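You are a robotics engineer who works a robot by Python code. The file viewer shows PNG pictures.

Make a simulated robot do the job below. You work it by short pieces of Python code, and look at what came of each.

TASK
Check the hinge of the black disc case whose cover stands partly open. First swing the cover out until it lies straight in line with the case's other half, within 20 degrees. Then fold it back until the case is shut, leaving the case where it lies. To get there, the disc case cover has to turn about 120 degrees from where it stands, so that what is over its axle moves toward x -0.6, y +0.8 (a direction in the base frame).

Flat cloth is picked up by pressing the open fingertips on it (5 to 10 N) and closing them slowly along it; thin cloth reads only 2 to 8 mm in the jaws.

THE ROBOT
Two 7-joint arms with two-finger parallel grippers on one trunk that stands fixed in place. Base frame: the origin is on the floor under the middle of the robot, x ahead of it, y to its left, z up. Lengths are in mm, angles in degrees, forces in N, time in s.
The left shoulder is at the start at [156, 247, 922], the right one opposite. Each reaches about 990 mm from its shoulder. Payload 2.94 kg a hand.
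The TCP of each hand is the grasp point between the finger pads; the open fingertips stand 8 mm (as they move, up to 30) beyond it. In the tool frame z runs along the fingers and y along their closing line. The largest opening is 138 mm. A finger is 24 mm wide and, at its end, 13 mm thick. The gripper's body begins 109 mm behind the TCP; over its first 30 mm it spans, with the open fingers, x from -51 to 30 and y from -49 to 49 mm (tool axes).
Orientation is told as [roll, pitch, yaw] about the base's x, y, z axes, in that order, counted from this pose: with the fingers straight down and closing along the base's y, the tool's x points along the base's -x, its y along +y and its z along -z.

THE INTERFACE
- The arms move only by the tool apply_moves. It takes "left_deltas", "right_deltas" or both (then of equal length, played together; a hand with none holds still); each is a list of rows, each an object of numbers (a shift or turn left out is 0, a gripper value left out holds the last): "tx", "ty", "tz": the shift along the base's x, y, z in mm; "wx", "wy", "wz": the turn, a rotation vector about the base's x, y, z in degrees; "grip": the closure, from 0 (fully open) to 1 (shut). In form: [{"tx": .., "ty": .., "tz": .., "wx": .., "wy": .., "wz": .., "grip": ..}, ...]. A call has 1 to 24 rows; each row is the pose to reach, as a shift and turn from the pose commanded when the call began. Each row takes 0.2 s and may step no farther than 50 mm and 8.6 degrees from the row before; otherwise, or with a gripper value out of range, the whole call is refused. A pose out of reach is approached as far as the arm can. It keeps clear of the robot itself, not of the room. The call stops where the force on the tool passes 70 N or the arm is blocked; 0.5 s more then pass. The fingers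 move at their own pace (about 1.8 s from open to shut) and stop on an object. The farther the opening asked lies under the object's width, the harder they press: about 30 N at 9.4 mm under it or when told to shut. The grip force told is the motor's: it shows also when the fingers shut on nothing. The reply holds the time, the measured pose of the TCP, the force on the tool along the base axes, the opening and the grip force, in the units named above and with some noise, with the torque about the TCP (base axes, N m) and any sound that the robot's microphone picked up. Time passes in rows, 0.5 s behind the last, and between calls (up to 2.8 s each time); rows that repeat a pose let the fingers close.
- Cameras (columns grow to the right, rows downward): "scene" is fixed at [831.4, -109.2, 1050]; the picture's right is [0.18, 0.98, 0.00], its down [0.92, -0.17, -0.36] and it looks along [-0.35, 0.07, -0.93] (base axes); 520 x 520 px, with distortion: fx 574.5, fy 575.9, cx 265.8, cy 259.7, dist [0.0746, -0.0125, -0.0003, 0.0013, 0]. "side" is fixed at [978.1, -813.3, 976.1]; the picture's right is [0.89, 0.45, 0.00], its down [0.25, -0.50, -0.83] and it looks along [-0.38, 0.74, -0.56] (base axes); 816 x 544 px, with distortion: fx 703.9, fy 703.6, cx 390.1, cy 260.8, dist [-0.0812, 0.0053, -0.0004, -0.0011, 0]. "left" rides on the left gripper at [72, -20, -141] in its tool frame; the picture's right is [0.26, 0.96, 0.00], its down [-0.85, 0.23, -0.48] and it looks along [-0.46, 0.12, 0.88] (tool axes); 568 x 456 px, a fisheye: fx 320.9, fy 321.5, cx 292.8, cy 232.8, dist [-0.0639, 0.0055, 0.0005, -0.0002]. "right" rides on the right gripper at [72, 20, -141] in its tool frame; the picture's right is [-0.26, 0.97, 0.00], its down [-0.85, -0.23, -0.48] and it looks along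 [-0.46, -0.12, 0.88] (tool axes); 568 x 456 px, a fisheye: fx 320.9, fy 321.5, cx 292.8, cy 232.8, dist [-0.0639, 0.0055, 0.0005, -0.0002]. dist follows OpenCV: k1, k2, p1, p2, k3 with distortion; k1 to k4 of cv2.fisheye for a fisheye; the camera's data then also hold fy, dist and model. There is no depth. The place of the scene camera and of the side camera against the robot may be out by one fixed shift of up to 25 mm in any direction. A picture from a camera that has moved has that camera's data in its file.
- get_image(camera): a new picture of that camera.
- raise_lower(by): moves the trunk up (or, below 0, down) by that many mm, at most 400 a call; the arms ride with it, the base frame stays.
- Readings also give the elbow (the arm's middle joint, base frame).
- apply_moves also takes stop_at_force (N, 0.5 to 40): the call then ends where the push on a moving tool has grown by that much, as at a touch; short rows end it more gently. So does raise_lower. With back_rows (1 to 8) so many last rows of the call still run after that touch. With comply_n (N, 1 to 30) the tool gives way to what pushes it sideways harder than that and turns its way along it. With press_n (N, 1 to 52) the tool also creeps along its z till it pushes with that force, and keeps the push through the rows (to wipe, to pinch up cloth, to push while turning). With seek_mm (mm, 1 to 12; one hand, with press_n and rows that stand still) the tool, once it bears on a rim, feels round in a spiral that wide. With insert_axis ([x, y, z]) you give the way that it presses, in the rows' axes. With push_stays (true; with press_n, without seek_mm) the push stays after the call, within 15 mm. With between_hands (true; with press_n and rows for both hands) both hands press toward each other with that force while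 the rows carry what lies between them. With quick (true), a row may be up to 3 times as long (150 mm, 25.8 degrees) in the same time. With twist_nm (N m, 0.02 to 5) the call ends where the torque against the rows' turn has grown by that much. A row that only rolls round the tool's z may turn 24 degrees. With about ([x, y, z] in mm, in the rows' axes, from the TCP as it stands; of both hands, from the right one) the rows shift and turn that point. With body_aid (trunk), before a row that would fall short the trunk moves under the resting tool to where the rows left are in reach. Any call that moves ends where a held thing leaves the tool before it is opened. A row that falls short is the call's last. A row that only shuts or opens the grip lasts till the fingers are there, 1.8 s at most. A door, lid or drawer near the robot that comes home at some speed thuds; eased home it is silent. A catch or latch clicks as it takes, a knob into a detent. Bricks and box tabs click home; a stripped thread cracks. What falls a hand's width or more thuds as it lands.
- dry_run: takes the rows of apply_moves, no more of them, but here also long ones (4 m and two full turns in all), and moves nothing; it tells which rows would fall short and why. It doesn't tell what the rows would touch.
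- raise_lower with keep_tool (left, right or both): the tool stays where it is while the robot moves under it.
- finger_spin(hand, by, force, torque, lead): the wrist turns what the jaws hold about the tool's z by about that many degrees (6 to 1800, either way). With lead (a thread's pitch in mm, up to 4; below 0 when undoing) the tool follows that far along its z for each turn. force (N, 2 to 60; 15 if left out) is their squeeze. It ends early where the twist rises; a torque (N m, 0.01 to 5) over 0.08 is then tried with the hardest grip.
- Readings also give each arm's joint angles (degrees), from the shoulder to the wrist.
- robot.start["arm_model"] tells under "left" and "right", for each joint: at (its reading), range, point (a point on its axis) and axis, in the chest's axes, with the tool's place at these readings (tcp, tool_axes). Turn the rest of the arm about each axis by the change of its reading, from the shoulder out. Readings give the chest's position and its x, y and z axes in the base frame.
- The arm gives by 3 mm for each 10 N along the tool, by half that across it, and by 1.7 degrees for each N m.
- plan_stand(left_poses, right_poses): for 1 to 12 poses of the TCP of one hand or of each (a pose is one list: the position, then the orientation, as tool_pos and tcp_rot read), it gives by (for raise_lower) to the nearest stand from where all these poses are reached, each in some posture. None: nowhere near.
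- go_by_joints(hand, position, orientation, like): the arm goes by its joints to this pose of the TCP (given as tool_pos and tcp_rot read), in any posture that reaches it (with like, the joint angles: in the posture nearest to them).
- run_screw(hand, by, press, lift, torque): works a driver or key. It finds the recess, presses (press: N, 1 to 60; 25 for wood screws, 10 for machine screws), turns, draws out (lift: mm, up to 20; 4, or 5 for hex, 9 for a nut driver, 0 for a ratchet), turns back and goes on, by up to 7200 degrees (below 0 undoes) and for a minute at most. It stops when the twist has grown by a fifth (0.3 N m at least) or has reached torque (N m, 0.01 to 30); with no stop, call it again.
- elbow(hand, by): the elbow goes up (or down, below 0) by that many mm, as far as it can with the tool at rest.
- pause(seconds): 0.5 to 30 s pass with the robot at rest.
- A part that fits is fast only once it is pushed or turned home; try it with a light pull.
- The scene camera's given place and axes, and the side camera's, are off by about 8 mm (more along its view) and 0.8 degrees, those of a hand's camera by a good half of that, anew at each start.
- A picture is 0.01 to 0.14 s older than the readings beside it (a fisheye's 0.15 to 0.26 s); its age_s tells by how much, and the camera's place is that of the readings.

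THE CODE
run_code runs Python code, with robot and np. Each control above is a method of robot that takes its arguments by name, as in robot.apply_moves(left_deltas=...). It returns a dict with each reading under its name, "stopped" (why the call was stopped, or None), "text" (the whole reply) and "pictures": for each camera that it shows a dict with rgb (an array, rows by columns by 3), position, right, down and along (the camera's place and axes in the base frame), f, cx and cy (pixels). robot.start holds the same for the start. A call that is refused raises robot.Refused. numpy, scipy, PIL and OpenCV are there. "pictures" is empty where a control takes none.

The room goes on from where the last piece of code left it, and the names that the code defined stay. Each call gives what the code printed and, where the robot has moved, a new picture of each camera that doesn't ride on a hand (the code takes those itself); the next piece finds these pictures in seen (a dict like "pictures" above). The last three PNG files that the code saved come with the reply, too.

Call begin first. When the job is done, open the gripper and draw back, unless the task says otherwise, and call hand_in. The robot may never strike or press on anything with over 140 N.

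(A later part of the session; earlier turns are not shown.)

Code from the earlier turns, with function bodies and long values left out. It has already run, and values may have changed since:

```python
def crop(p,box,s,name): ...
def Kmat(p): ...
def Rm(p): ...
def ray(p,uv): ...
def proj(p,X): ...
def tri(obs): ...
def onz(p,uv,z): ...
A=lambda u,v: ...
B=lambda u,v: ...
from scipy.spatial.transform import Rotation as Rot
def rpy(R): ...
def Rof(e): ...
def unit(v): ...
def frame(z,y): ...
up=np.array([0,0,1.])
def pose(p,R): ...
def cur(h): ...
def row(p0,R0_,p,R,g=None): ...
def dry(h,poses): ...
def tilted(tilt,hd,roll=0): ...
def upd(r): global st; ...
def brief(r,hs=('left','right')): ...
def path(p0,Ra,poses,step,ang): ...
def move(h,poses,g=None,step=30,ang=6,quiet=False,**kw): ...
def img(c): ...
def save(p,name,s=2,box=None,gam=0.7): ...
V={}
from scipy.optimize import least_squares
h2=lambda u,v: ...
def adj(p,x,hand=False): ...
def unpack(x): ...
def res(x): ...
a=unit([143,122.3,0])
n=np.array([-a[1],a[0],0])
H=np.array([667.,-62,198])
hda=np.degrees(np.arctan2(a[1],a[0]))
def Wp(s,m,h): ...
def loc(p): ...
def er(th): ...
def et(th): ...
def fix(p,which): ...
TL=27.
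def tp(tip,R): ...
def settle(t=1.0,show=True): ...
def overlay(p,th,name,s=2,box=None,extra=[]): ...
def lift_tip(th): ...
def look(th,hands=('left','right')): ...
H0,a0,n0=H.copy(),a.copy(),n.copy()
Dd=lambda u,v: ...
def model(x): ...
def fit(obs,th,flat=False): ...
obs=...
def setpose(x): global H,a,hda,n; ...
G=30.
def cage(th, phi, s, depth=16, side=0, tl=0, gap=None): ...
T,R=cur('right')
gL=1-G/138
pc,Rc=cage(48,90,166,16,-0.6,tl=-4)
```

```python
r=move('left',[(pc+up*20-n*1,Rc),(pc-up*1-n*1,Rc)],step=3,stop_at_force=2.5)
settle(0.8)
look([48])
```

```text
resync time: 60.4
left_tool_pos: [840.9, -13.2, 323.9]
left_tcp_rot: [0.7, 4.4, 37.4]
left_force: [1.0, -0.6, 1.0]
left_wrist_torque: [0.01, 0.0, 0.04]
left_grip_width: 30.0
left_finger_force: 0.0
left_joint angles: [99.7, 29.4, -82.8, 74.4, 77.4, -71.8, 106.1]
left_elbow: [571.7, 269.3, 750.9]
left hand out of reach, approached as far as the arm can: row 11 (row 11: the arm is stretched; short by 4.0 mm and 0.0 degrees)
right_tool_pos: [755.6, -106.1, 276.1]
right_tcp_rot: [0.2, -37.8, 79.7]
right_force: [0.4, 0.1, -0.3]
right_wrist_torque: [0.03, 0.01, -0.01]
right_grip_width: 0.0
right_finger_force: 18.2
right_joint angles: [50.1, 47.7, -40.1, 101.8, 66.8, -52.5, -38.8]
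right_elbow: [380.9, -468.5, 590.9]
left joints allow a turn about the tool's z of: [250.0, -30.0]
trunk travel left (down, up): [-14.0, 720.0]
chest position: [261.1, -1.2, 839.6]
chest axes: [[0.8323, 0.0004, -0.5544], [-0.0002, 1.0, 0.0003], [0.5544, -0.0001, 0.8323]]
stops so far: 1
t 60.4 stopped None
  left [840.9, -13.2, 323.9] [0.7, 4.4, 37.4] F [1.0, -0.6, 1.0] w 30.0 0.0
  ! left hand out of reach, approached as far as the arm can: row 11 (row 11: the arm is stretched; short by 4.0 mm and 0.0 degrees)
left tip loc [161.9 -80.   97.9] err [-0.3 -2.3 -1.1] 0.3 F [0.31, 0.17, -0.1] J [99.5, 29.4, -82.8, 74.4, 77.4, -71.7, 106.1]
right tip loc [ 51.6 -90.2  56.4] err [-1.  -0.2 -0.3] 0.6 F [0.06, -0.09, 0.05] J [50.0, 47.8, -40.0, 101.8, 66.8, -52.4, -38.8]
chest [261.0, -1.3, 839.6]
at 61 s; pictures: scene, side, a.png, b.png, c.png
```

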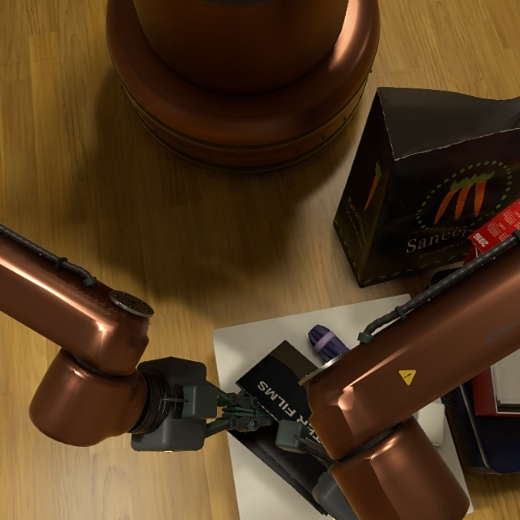

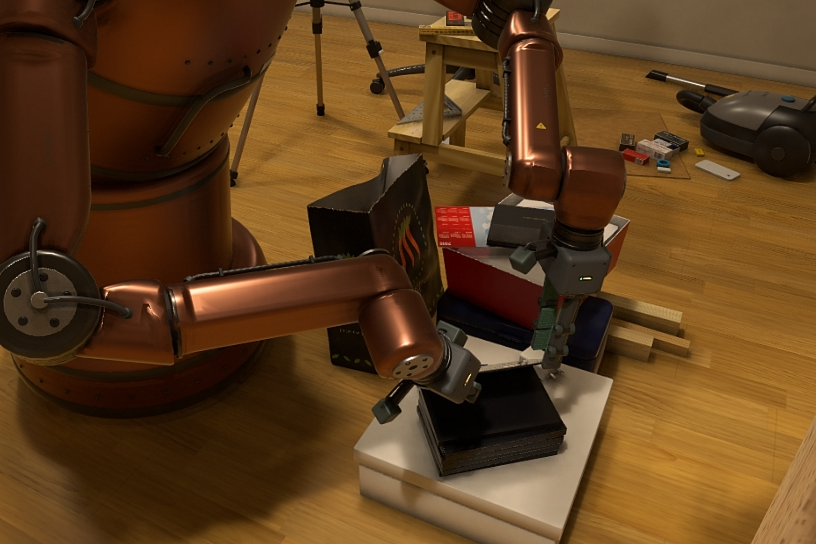

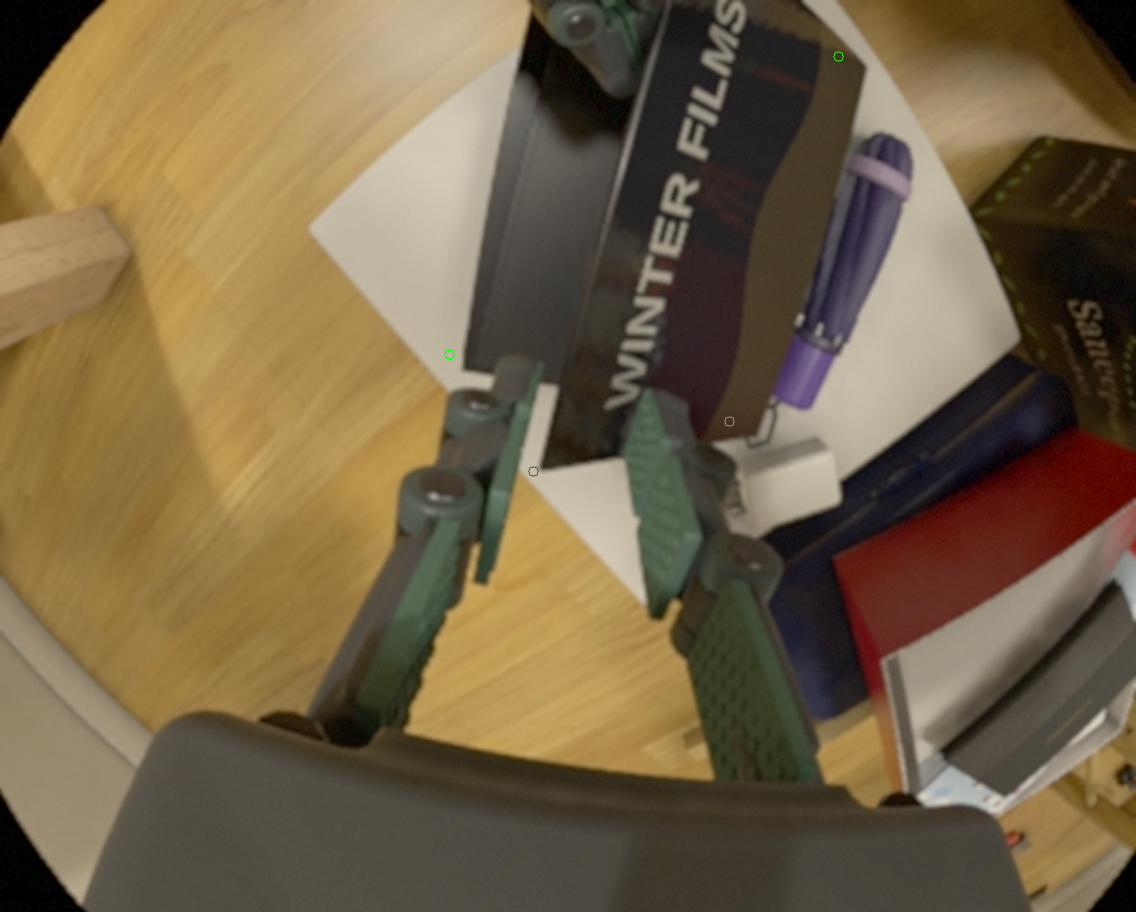

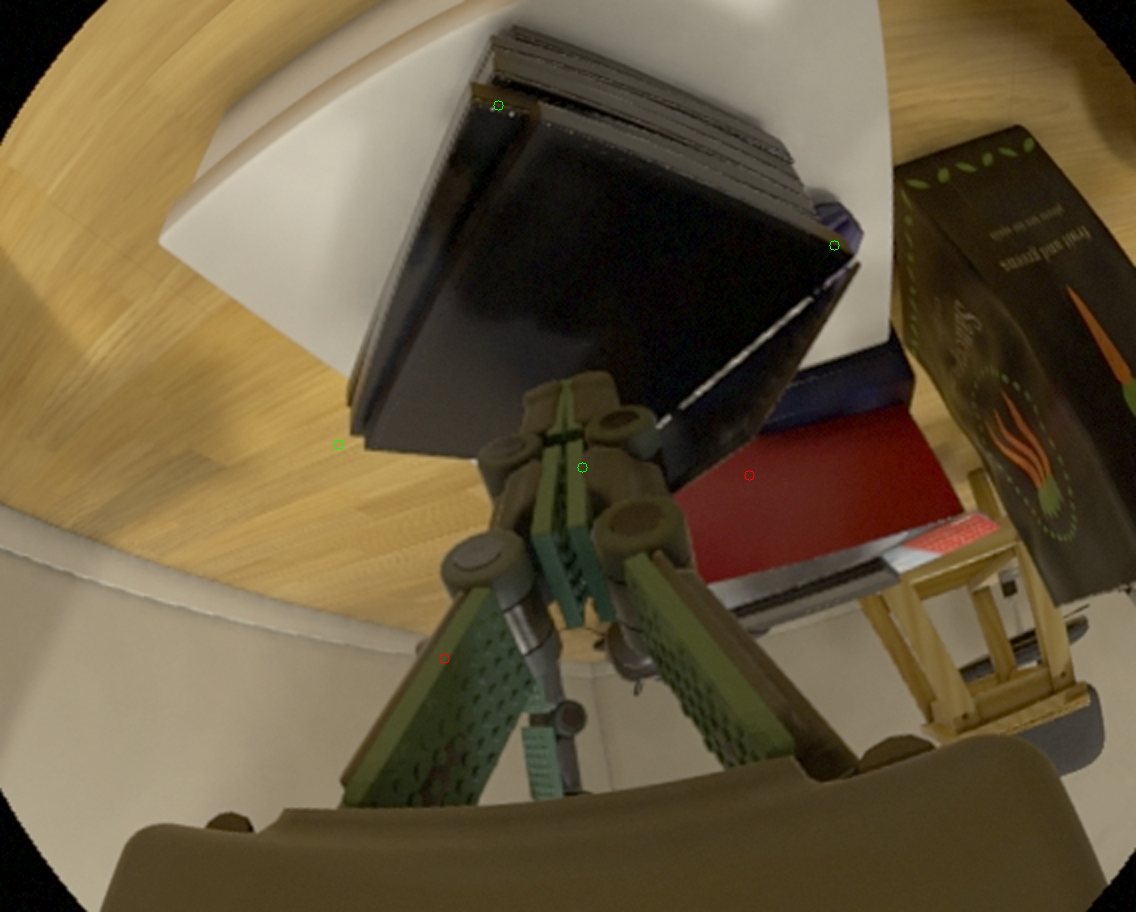

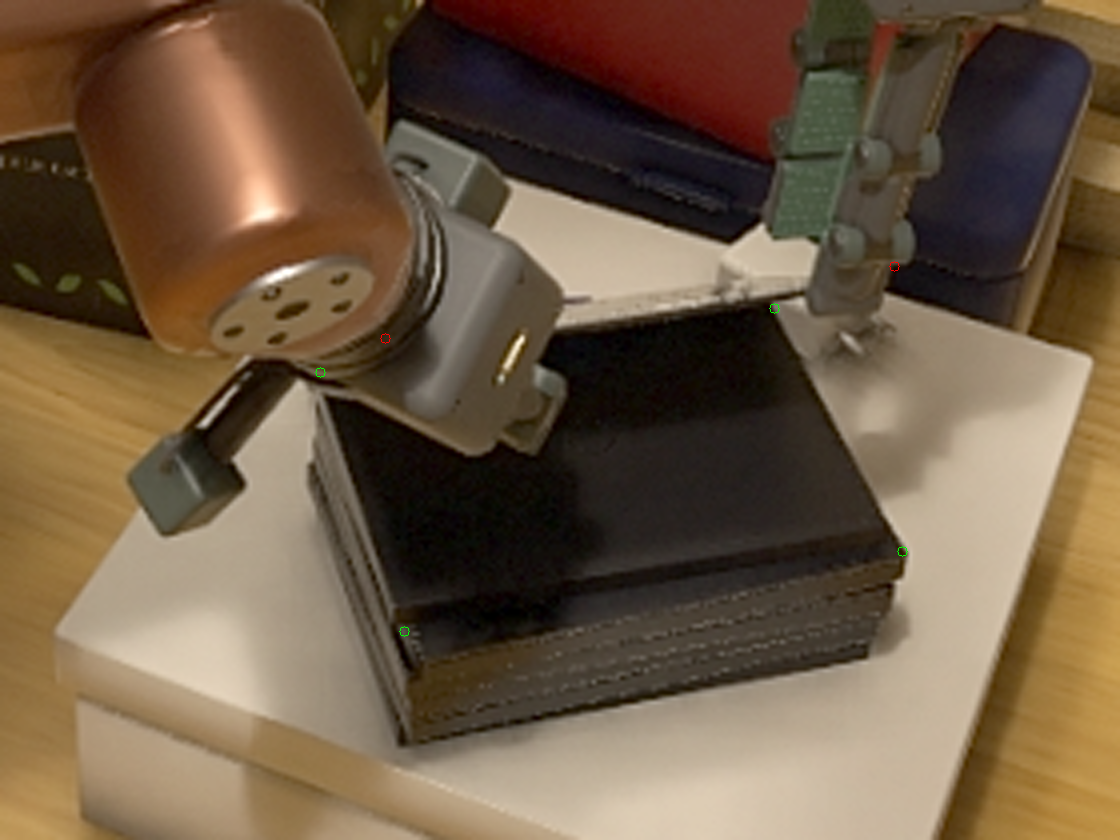

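```python
V['scene']=fix(img('scene'),'scene')
obs=[('baseL',V['right'],h2(541,121)),('baseR',V['right'],h2(364,449)),('hinL',V['right'],h2(856,261)),('covL',V['right'],h2(752,437)),
('baseL',V['side'],Dd(397,606)),('baseR',V['side'],Dd(886,529)),('covR',V['left'],h2(541,471)),('hinR',V['left'],h2(754,436)),('hinL',V['left'],h2(865,68)),('baseR',V['left'],h2(464,369)),('covL',V['scene'],(235,380)),('hinL',V['scene'],(286,340))]
x=fit(obs,45);x=fit(obs,45,True);setpose(x)
for h in('left','right'):
    T,R=cur(h);print(h,loc(T+R[:,2]*TL))
print(er(x[6])*133@n,er(x[6])[2]*133)
save(V['right'],'a.png',4,(160,0,460,260),gam=.5);save(V['left'],'b.png',4,(200,0,460,280),gam=.55)
```

```text
ds,dm,dh, rot, theta [ 0.4 18.5  1.8  1.1 -1.  -3.3 42.9] rms 1.54
ds,dm,dh, rot, theta [ 0.2 18.9  0.  -0.  -0.  -3.2 42.3] rms 1.84
[654.5 -41.2 198. ] [0.8 0.6 0. ] 37.38616220610487
left [161.4 -92.4  97.9]
right [  51.1 -102.9   56.4]
-98.40913079045731 89.46867036603747
at 61 s; pictures: a.png, b.png
```

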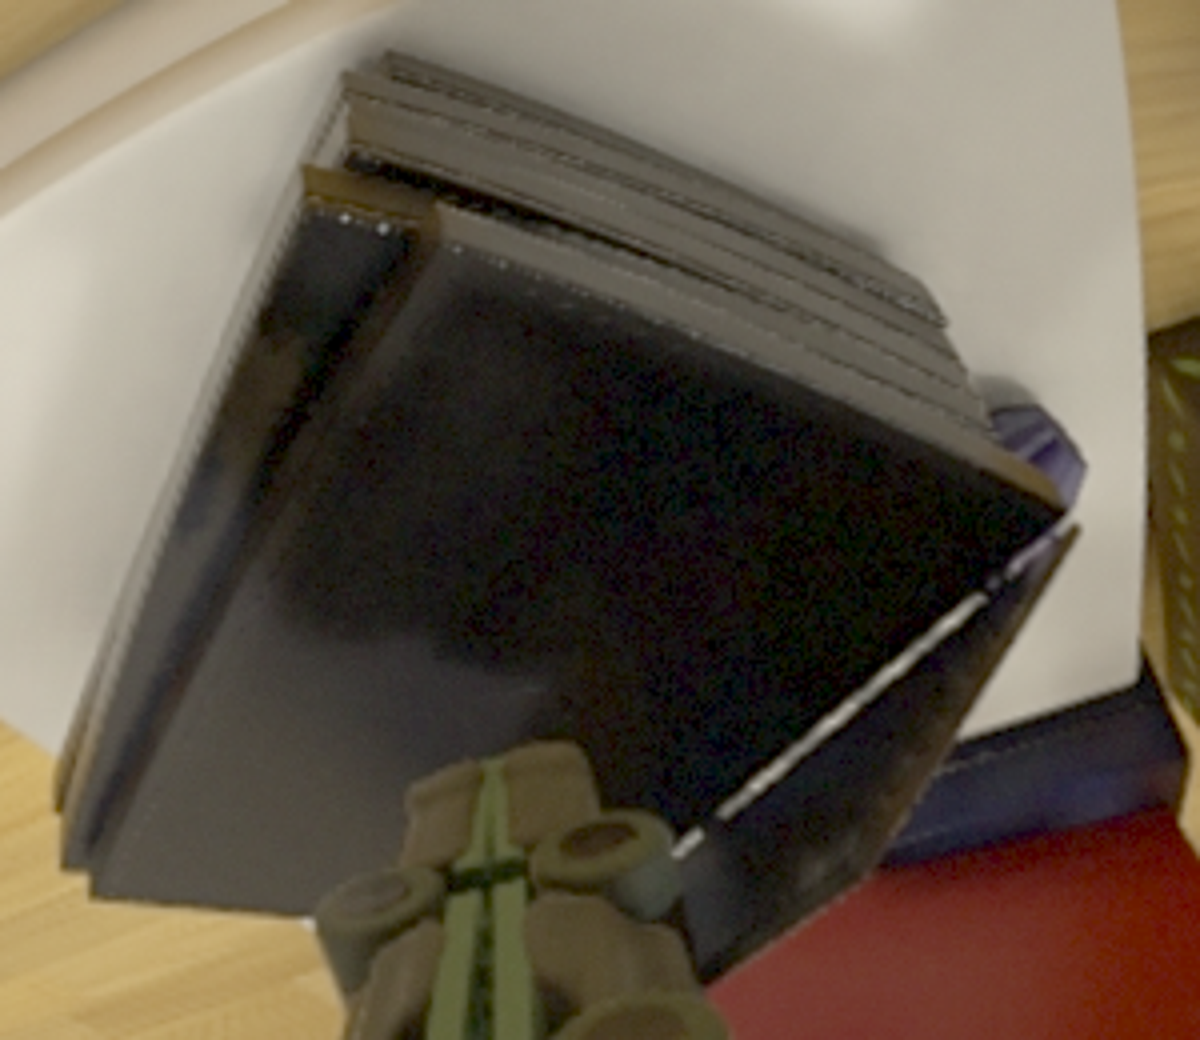

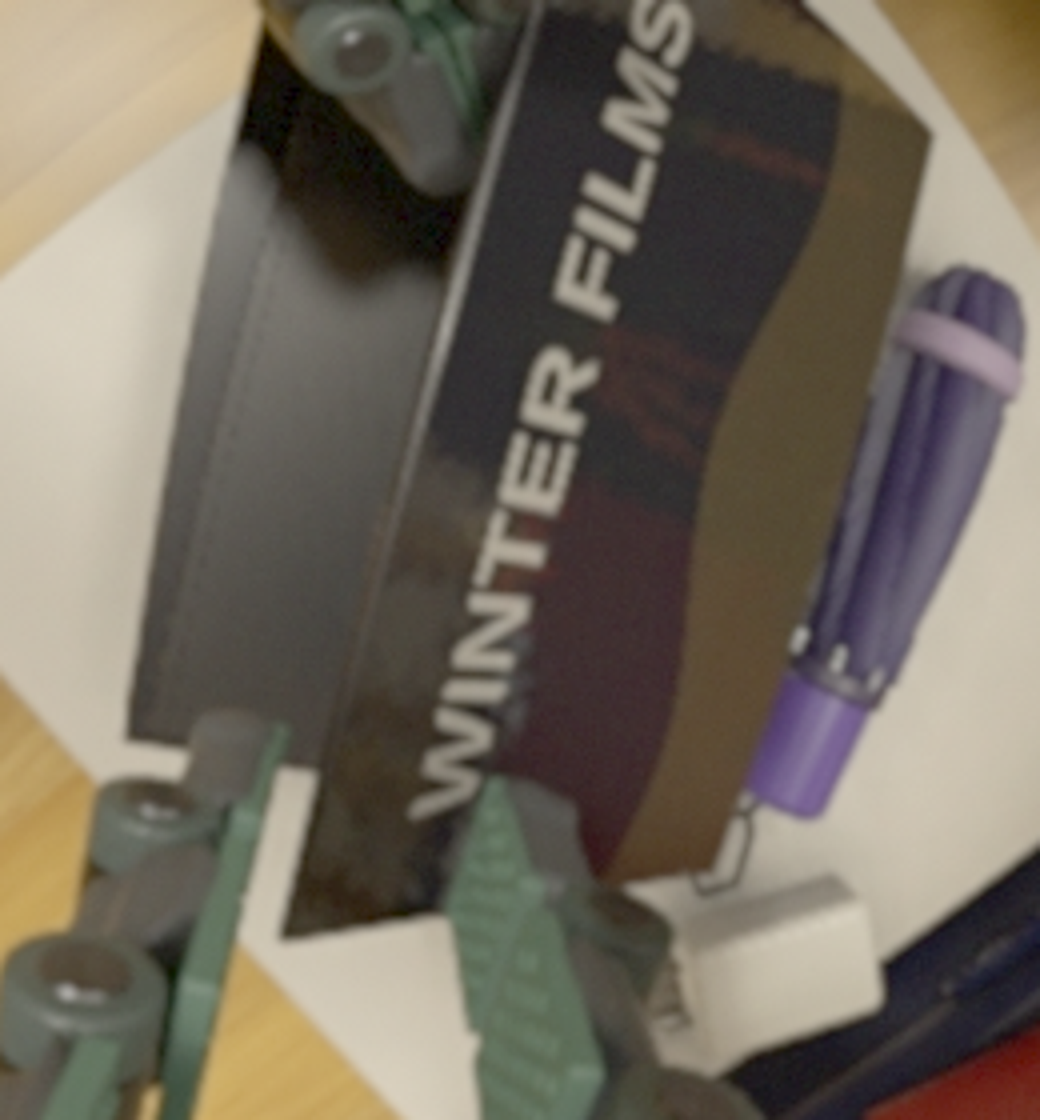

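```python
cmd={h:cur(h) for h in('left','right')}
Rp=frame(-er(91)+a*0.0,et(91))
gp=1-58/138
p1=Wp(158,-81,108+25);p2=Wp(158,-81,68+25)
print(dry('left',path(*cmd['left'],[(p1,Rp),(p2,Rp)],5,1)))
r=move('left',[(cmd['left'][0]+up*10,cmd['left'][1])],step=3)
r=move('left',[(p1,Rp)],g=gp,step=2.5,ang=0.6)
settle(0.8)
look([42.3])
```

```text
every row is in reach
t 63.3 stopped None
  left [838.7, -17.9, 333.6] [0.5, 4.6, 37.6] F [0.4, 0.2, -0.3] w 30.0 0.0
t 66.0 stopped None
  left [828.6, -10.8, 330.5] [-1.1, 0.0, 37.6] F [0.2, 0.1, -0.3] w 57.9 0.0
left tip loc [156.9 -82.  105.4] err [-0.6 -1.1 -0.6] 0.2 F [-0.14, 0.23, -0.07] J [100.2, 32.9, -85.8, 84.0, 71.6, -70.8, 114.8]
right tip loc [  51.2 -103.5   58.1] err [ 0.4 -0.4  1.7] 0.1 F [-0.22, 0.23, -0.12] J [50.1, 47.8, -40.0, 102.0, 66.7, -52.5, -38.7]
chest [262.4, -0.3, 839.0]
at 67 s; pictures: scene, side, a.png, b.png, c.png
```

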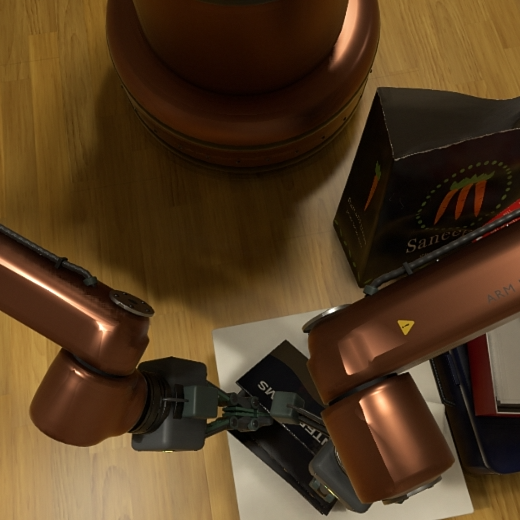

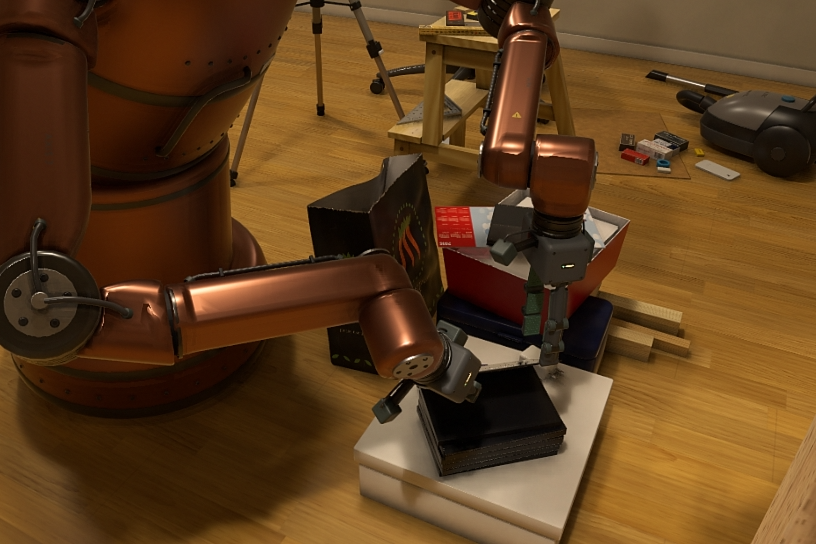

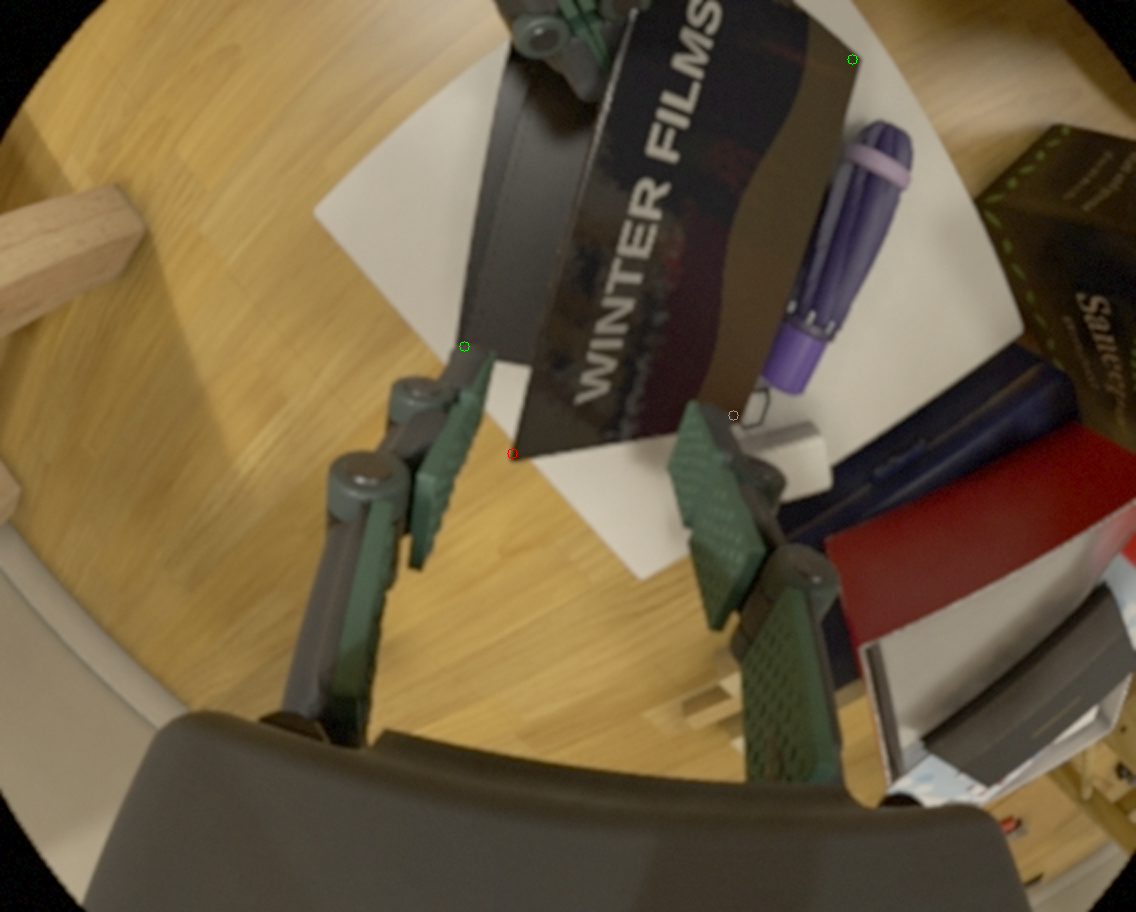

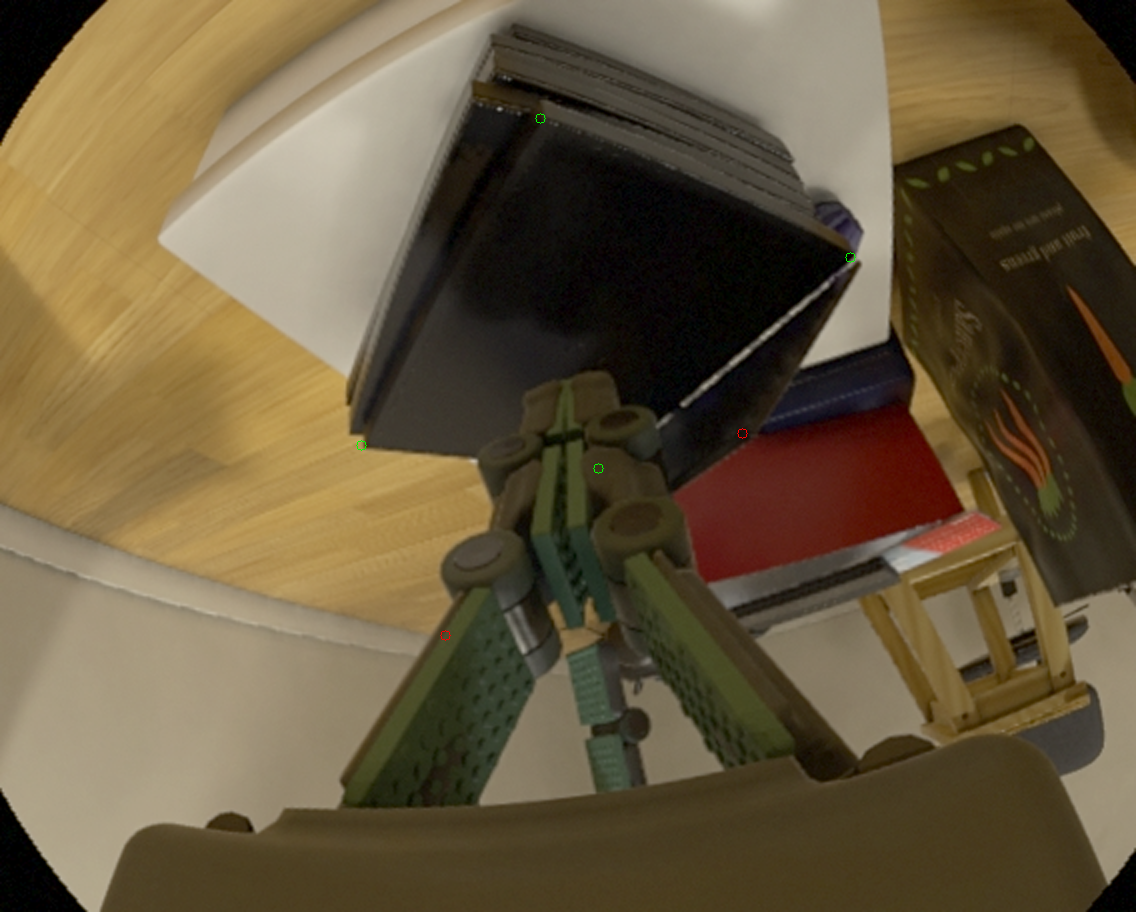

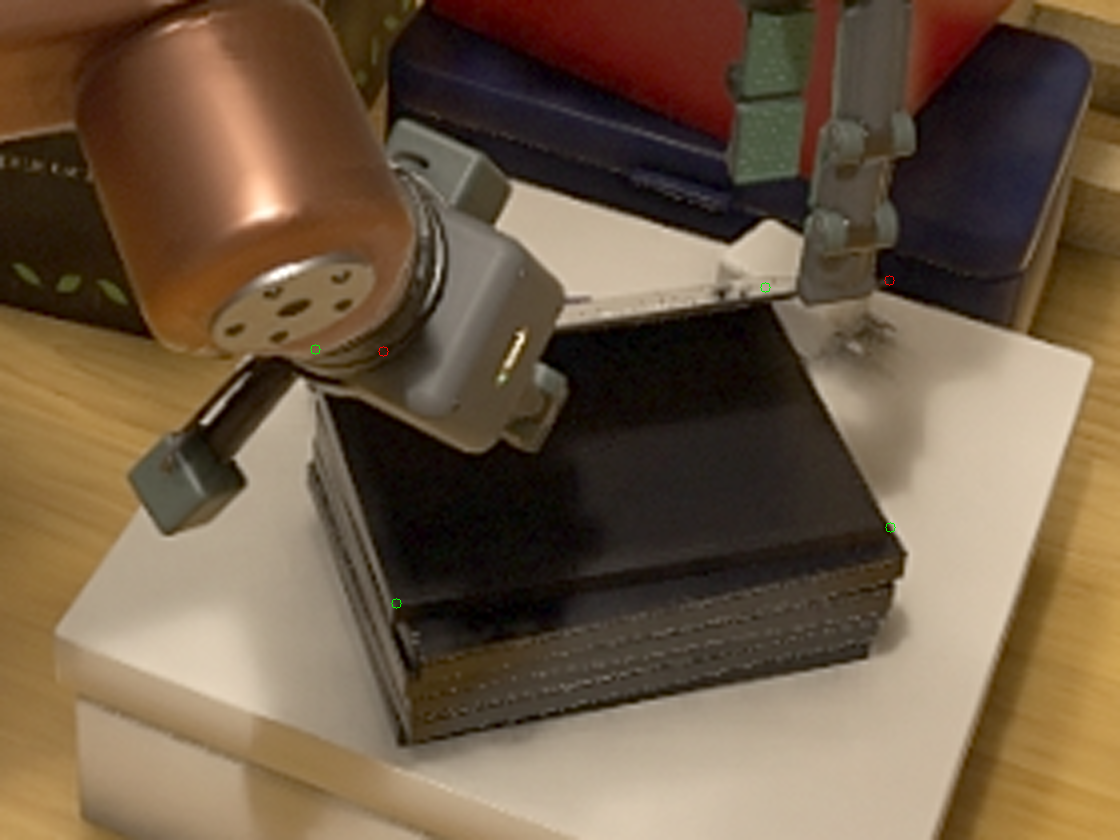

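```python
r=move('left',[(p2-up*2,Rp)],step=2)
settle(0.8)
look([42.3])
```

```text
t 72.0 stopped None
  left [827.7, -12.9, 289.2] [-1.0, -0.5, 37.5] F [0.9, -0.5, -0.3] w 57.9 0.0
left tip loc [155.1 -83.2  64.2] err [-1.5 -3.3  0.2] 0.5 F [-0.25, 0.41, 0.08] J [97.3, 29.6, -87.0, 78.3, 69.1, -67.9, 113.2]
right tip loc [  51.2 -103.5   58.1] err [ 0.4 -0.4  1.7] 0.1 F [0.01, 0.18, -0.24] J [50.1, 47.8, -40.0, 102.0, 66.7, -52.5, -38.7]
chest [262.4, -0.3, 839.0]
at 73 s; pictures: scene, side, a.png, b.png, c.png
```

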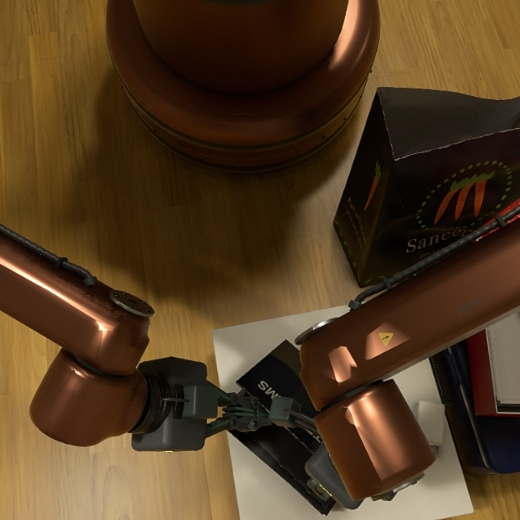

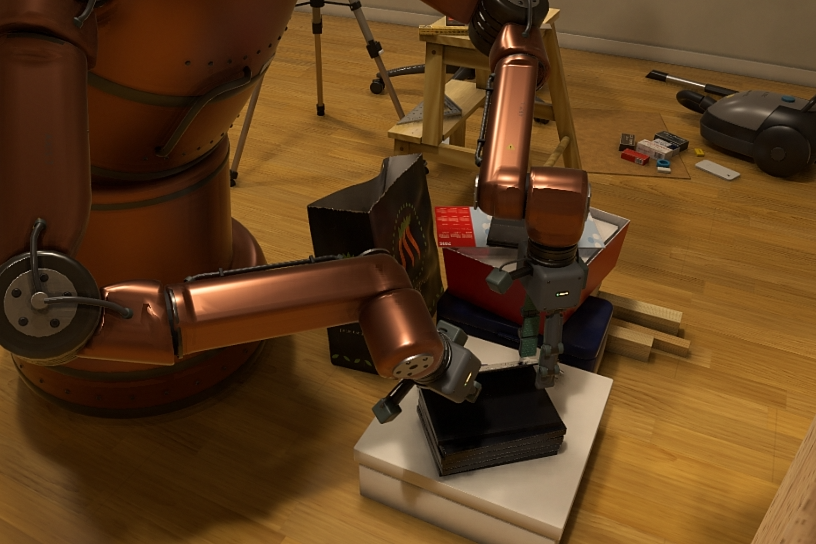

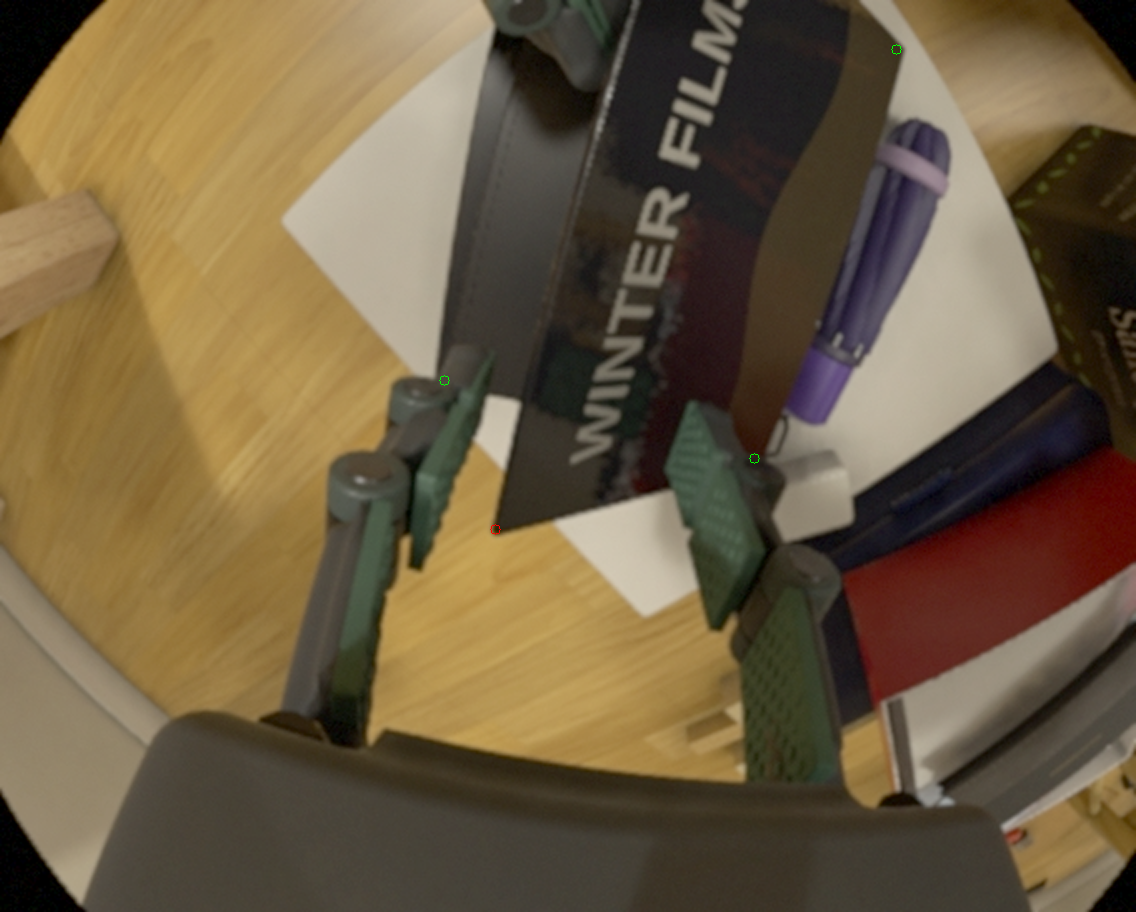

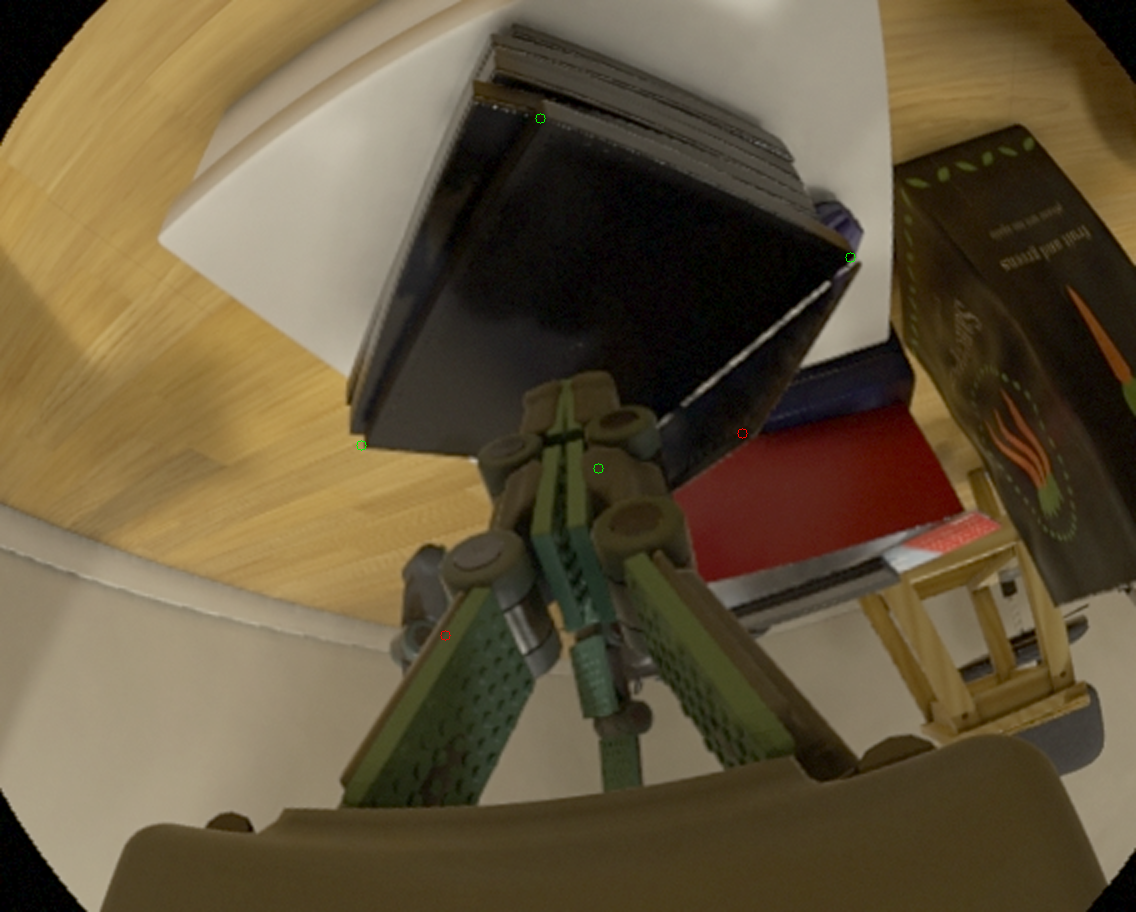

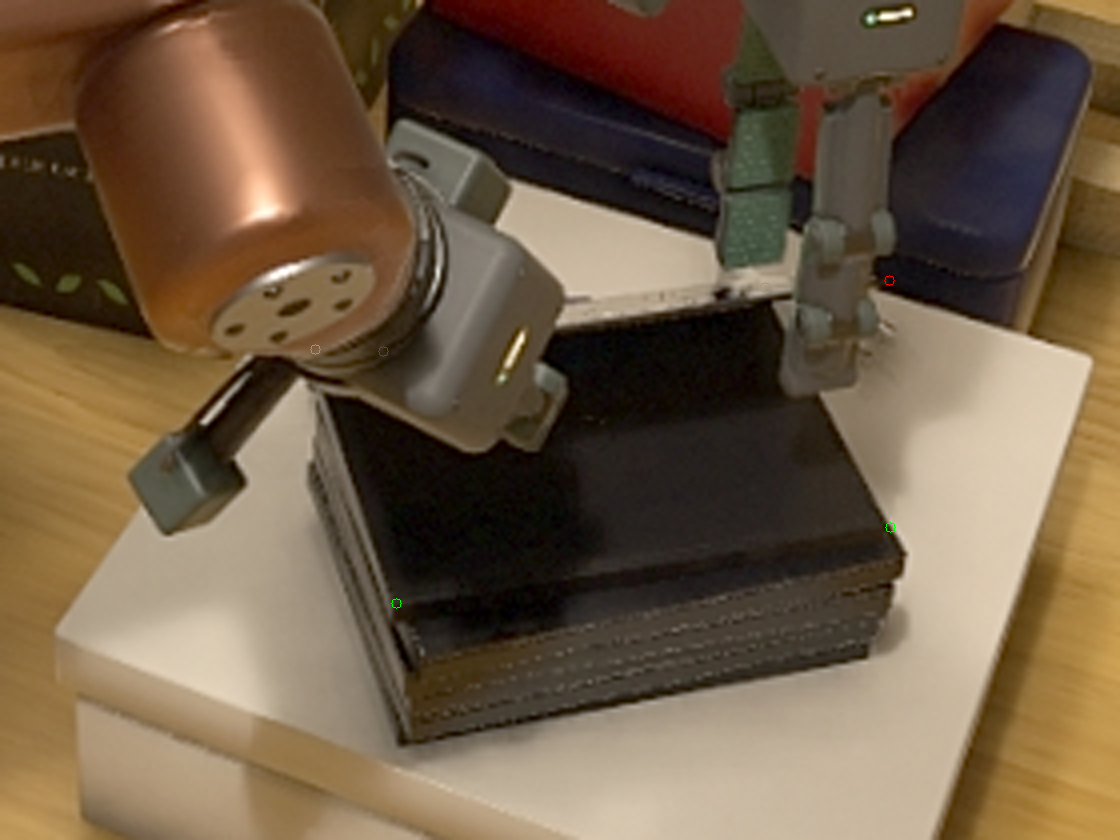

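```python
r=move('left',[(cmd['left'][0]+n*10,Rp)],step=1.5)
settle(0.6)
T,R=cmd['right']
r=move('right',[(T-n*10-up*3,R)],step=1.2)
settle(1.0)
look([38,42.3])
```

```text
t 75.4 stopped None
  left [820.8, -2.6, 287.7] [-1.4, -0.3, 37.3] F [0.1, 0.5, -0.6] w 57.9 0.3
left tip loc [155.4 -71.   62.6] err [-2.6 -1.  -1.4] 0.7 F [0.04, -0.09, 0.0] J [97.4, 31.9, -88.3, 81.7, 68.7, -66.5, 114.7]
right tip loc [  51.4 -102.9   57.4] err [0.2 0.2 1. ] 0.1 F [-0.24, -0.06, 0.02] J [50.2, 47.9, -39.9, 102.3, 66.6, -52.6, -38.5]
chest [262.2, 0.5, 838.0]
t 78.0 stopped None
  right [761.2, -116.8, 273.9] [-0.1, -37.8, 80.0] F [0.9, -0.1, -0.5] w 0.0 18.3
left tip loc [155.5 -71.1  62.6] err [-2.5 -1.  -1.4] 0.7 F [0.02, -0.19, -0.22] J [97.4, 31.9, -88.3, 81.7, 68.7, -66.5, 114.7]
right tip loc [  51.3 -113.5   54.5] err [ 0.4 -0.4  1.1] 0.3 F [0.27, -0.04, 0.01] J [50.4, 48.2, -39.5, 101.0, 68.1, -52.5, -40.4]
chest [262.3, 0.5, 838.0]
at 79 s; pictures: scene, side, a.png, b.png, c.png
```

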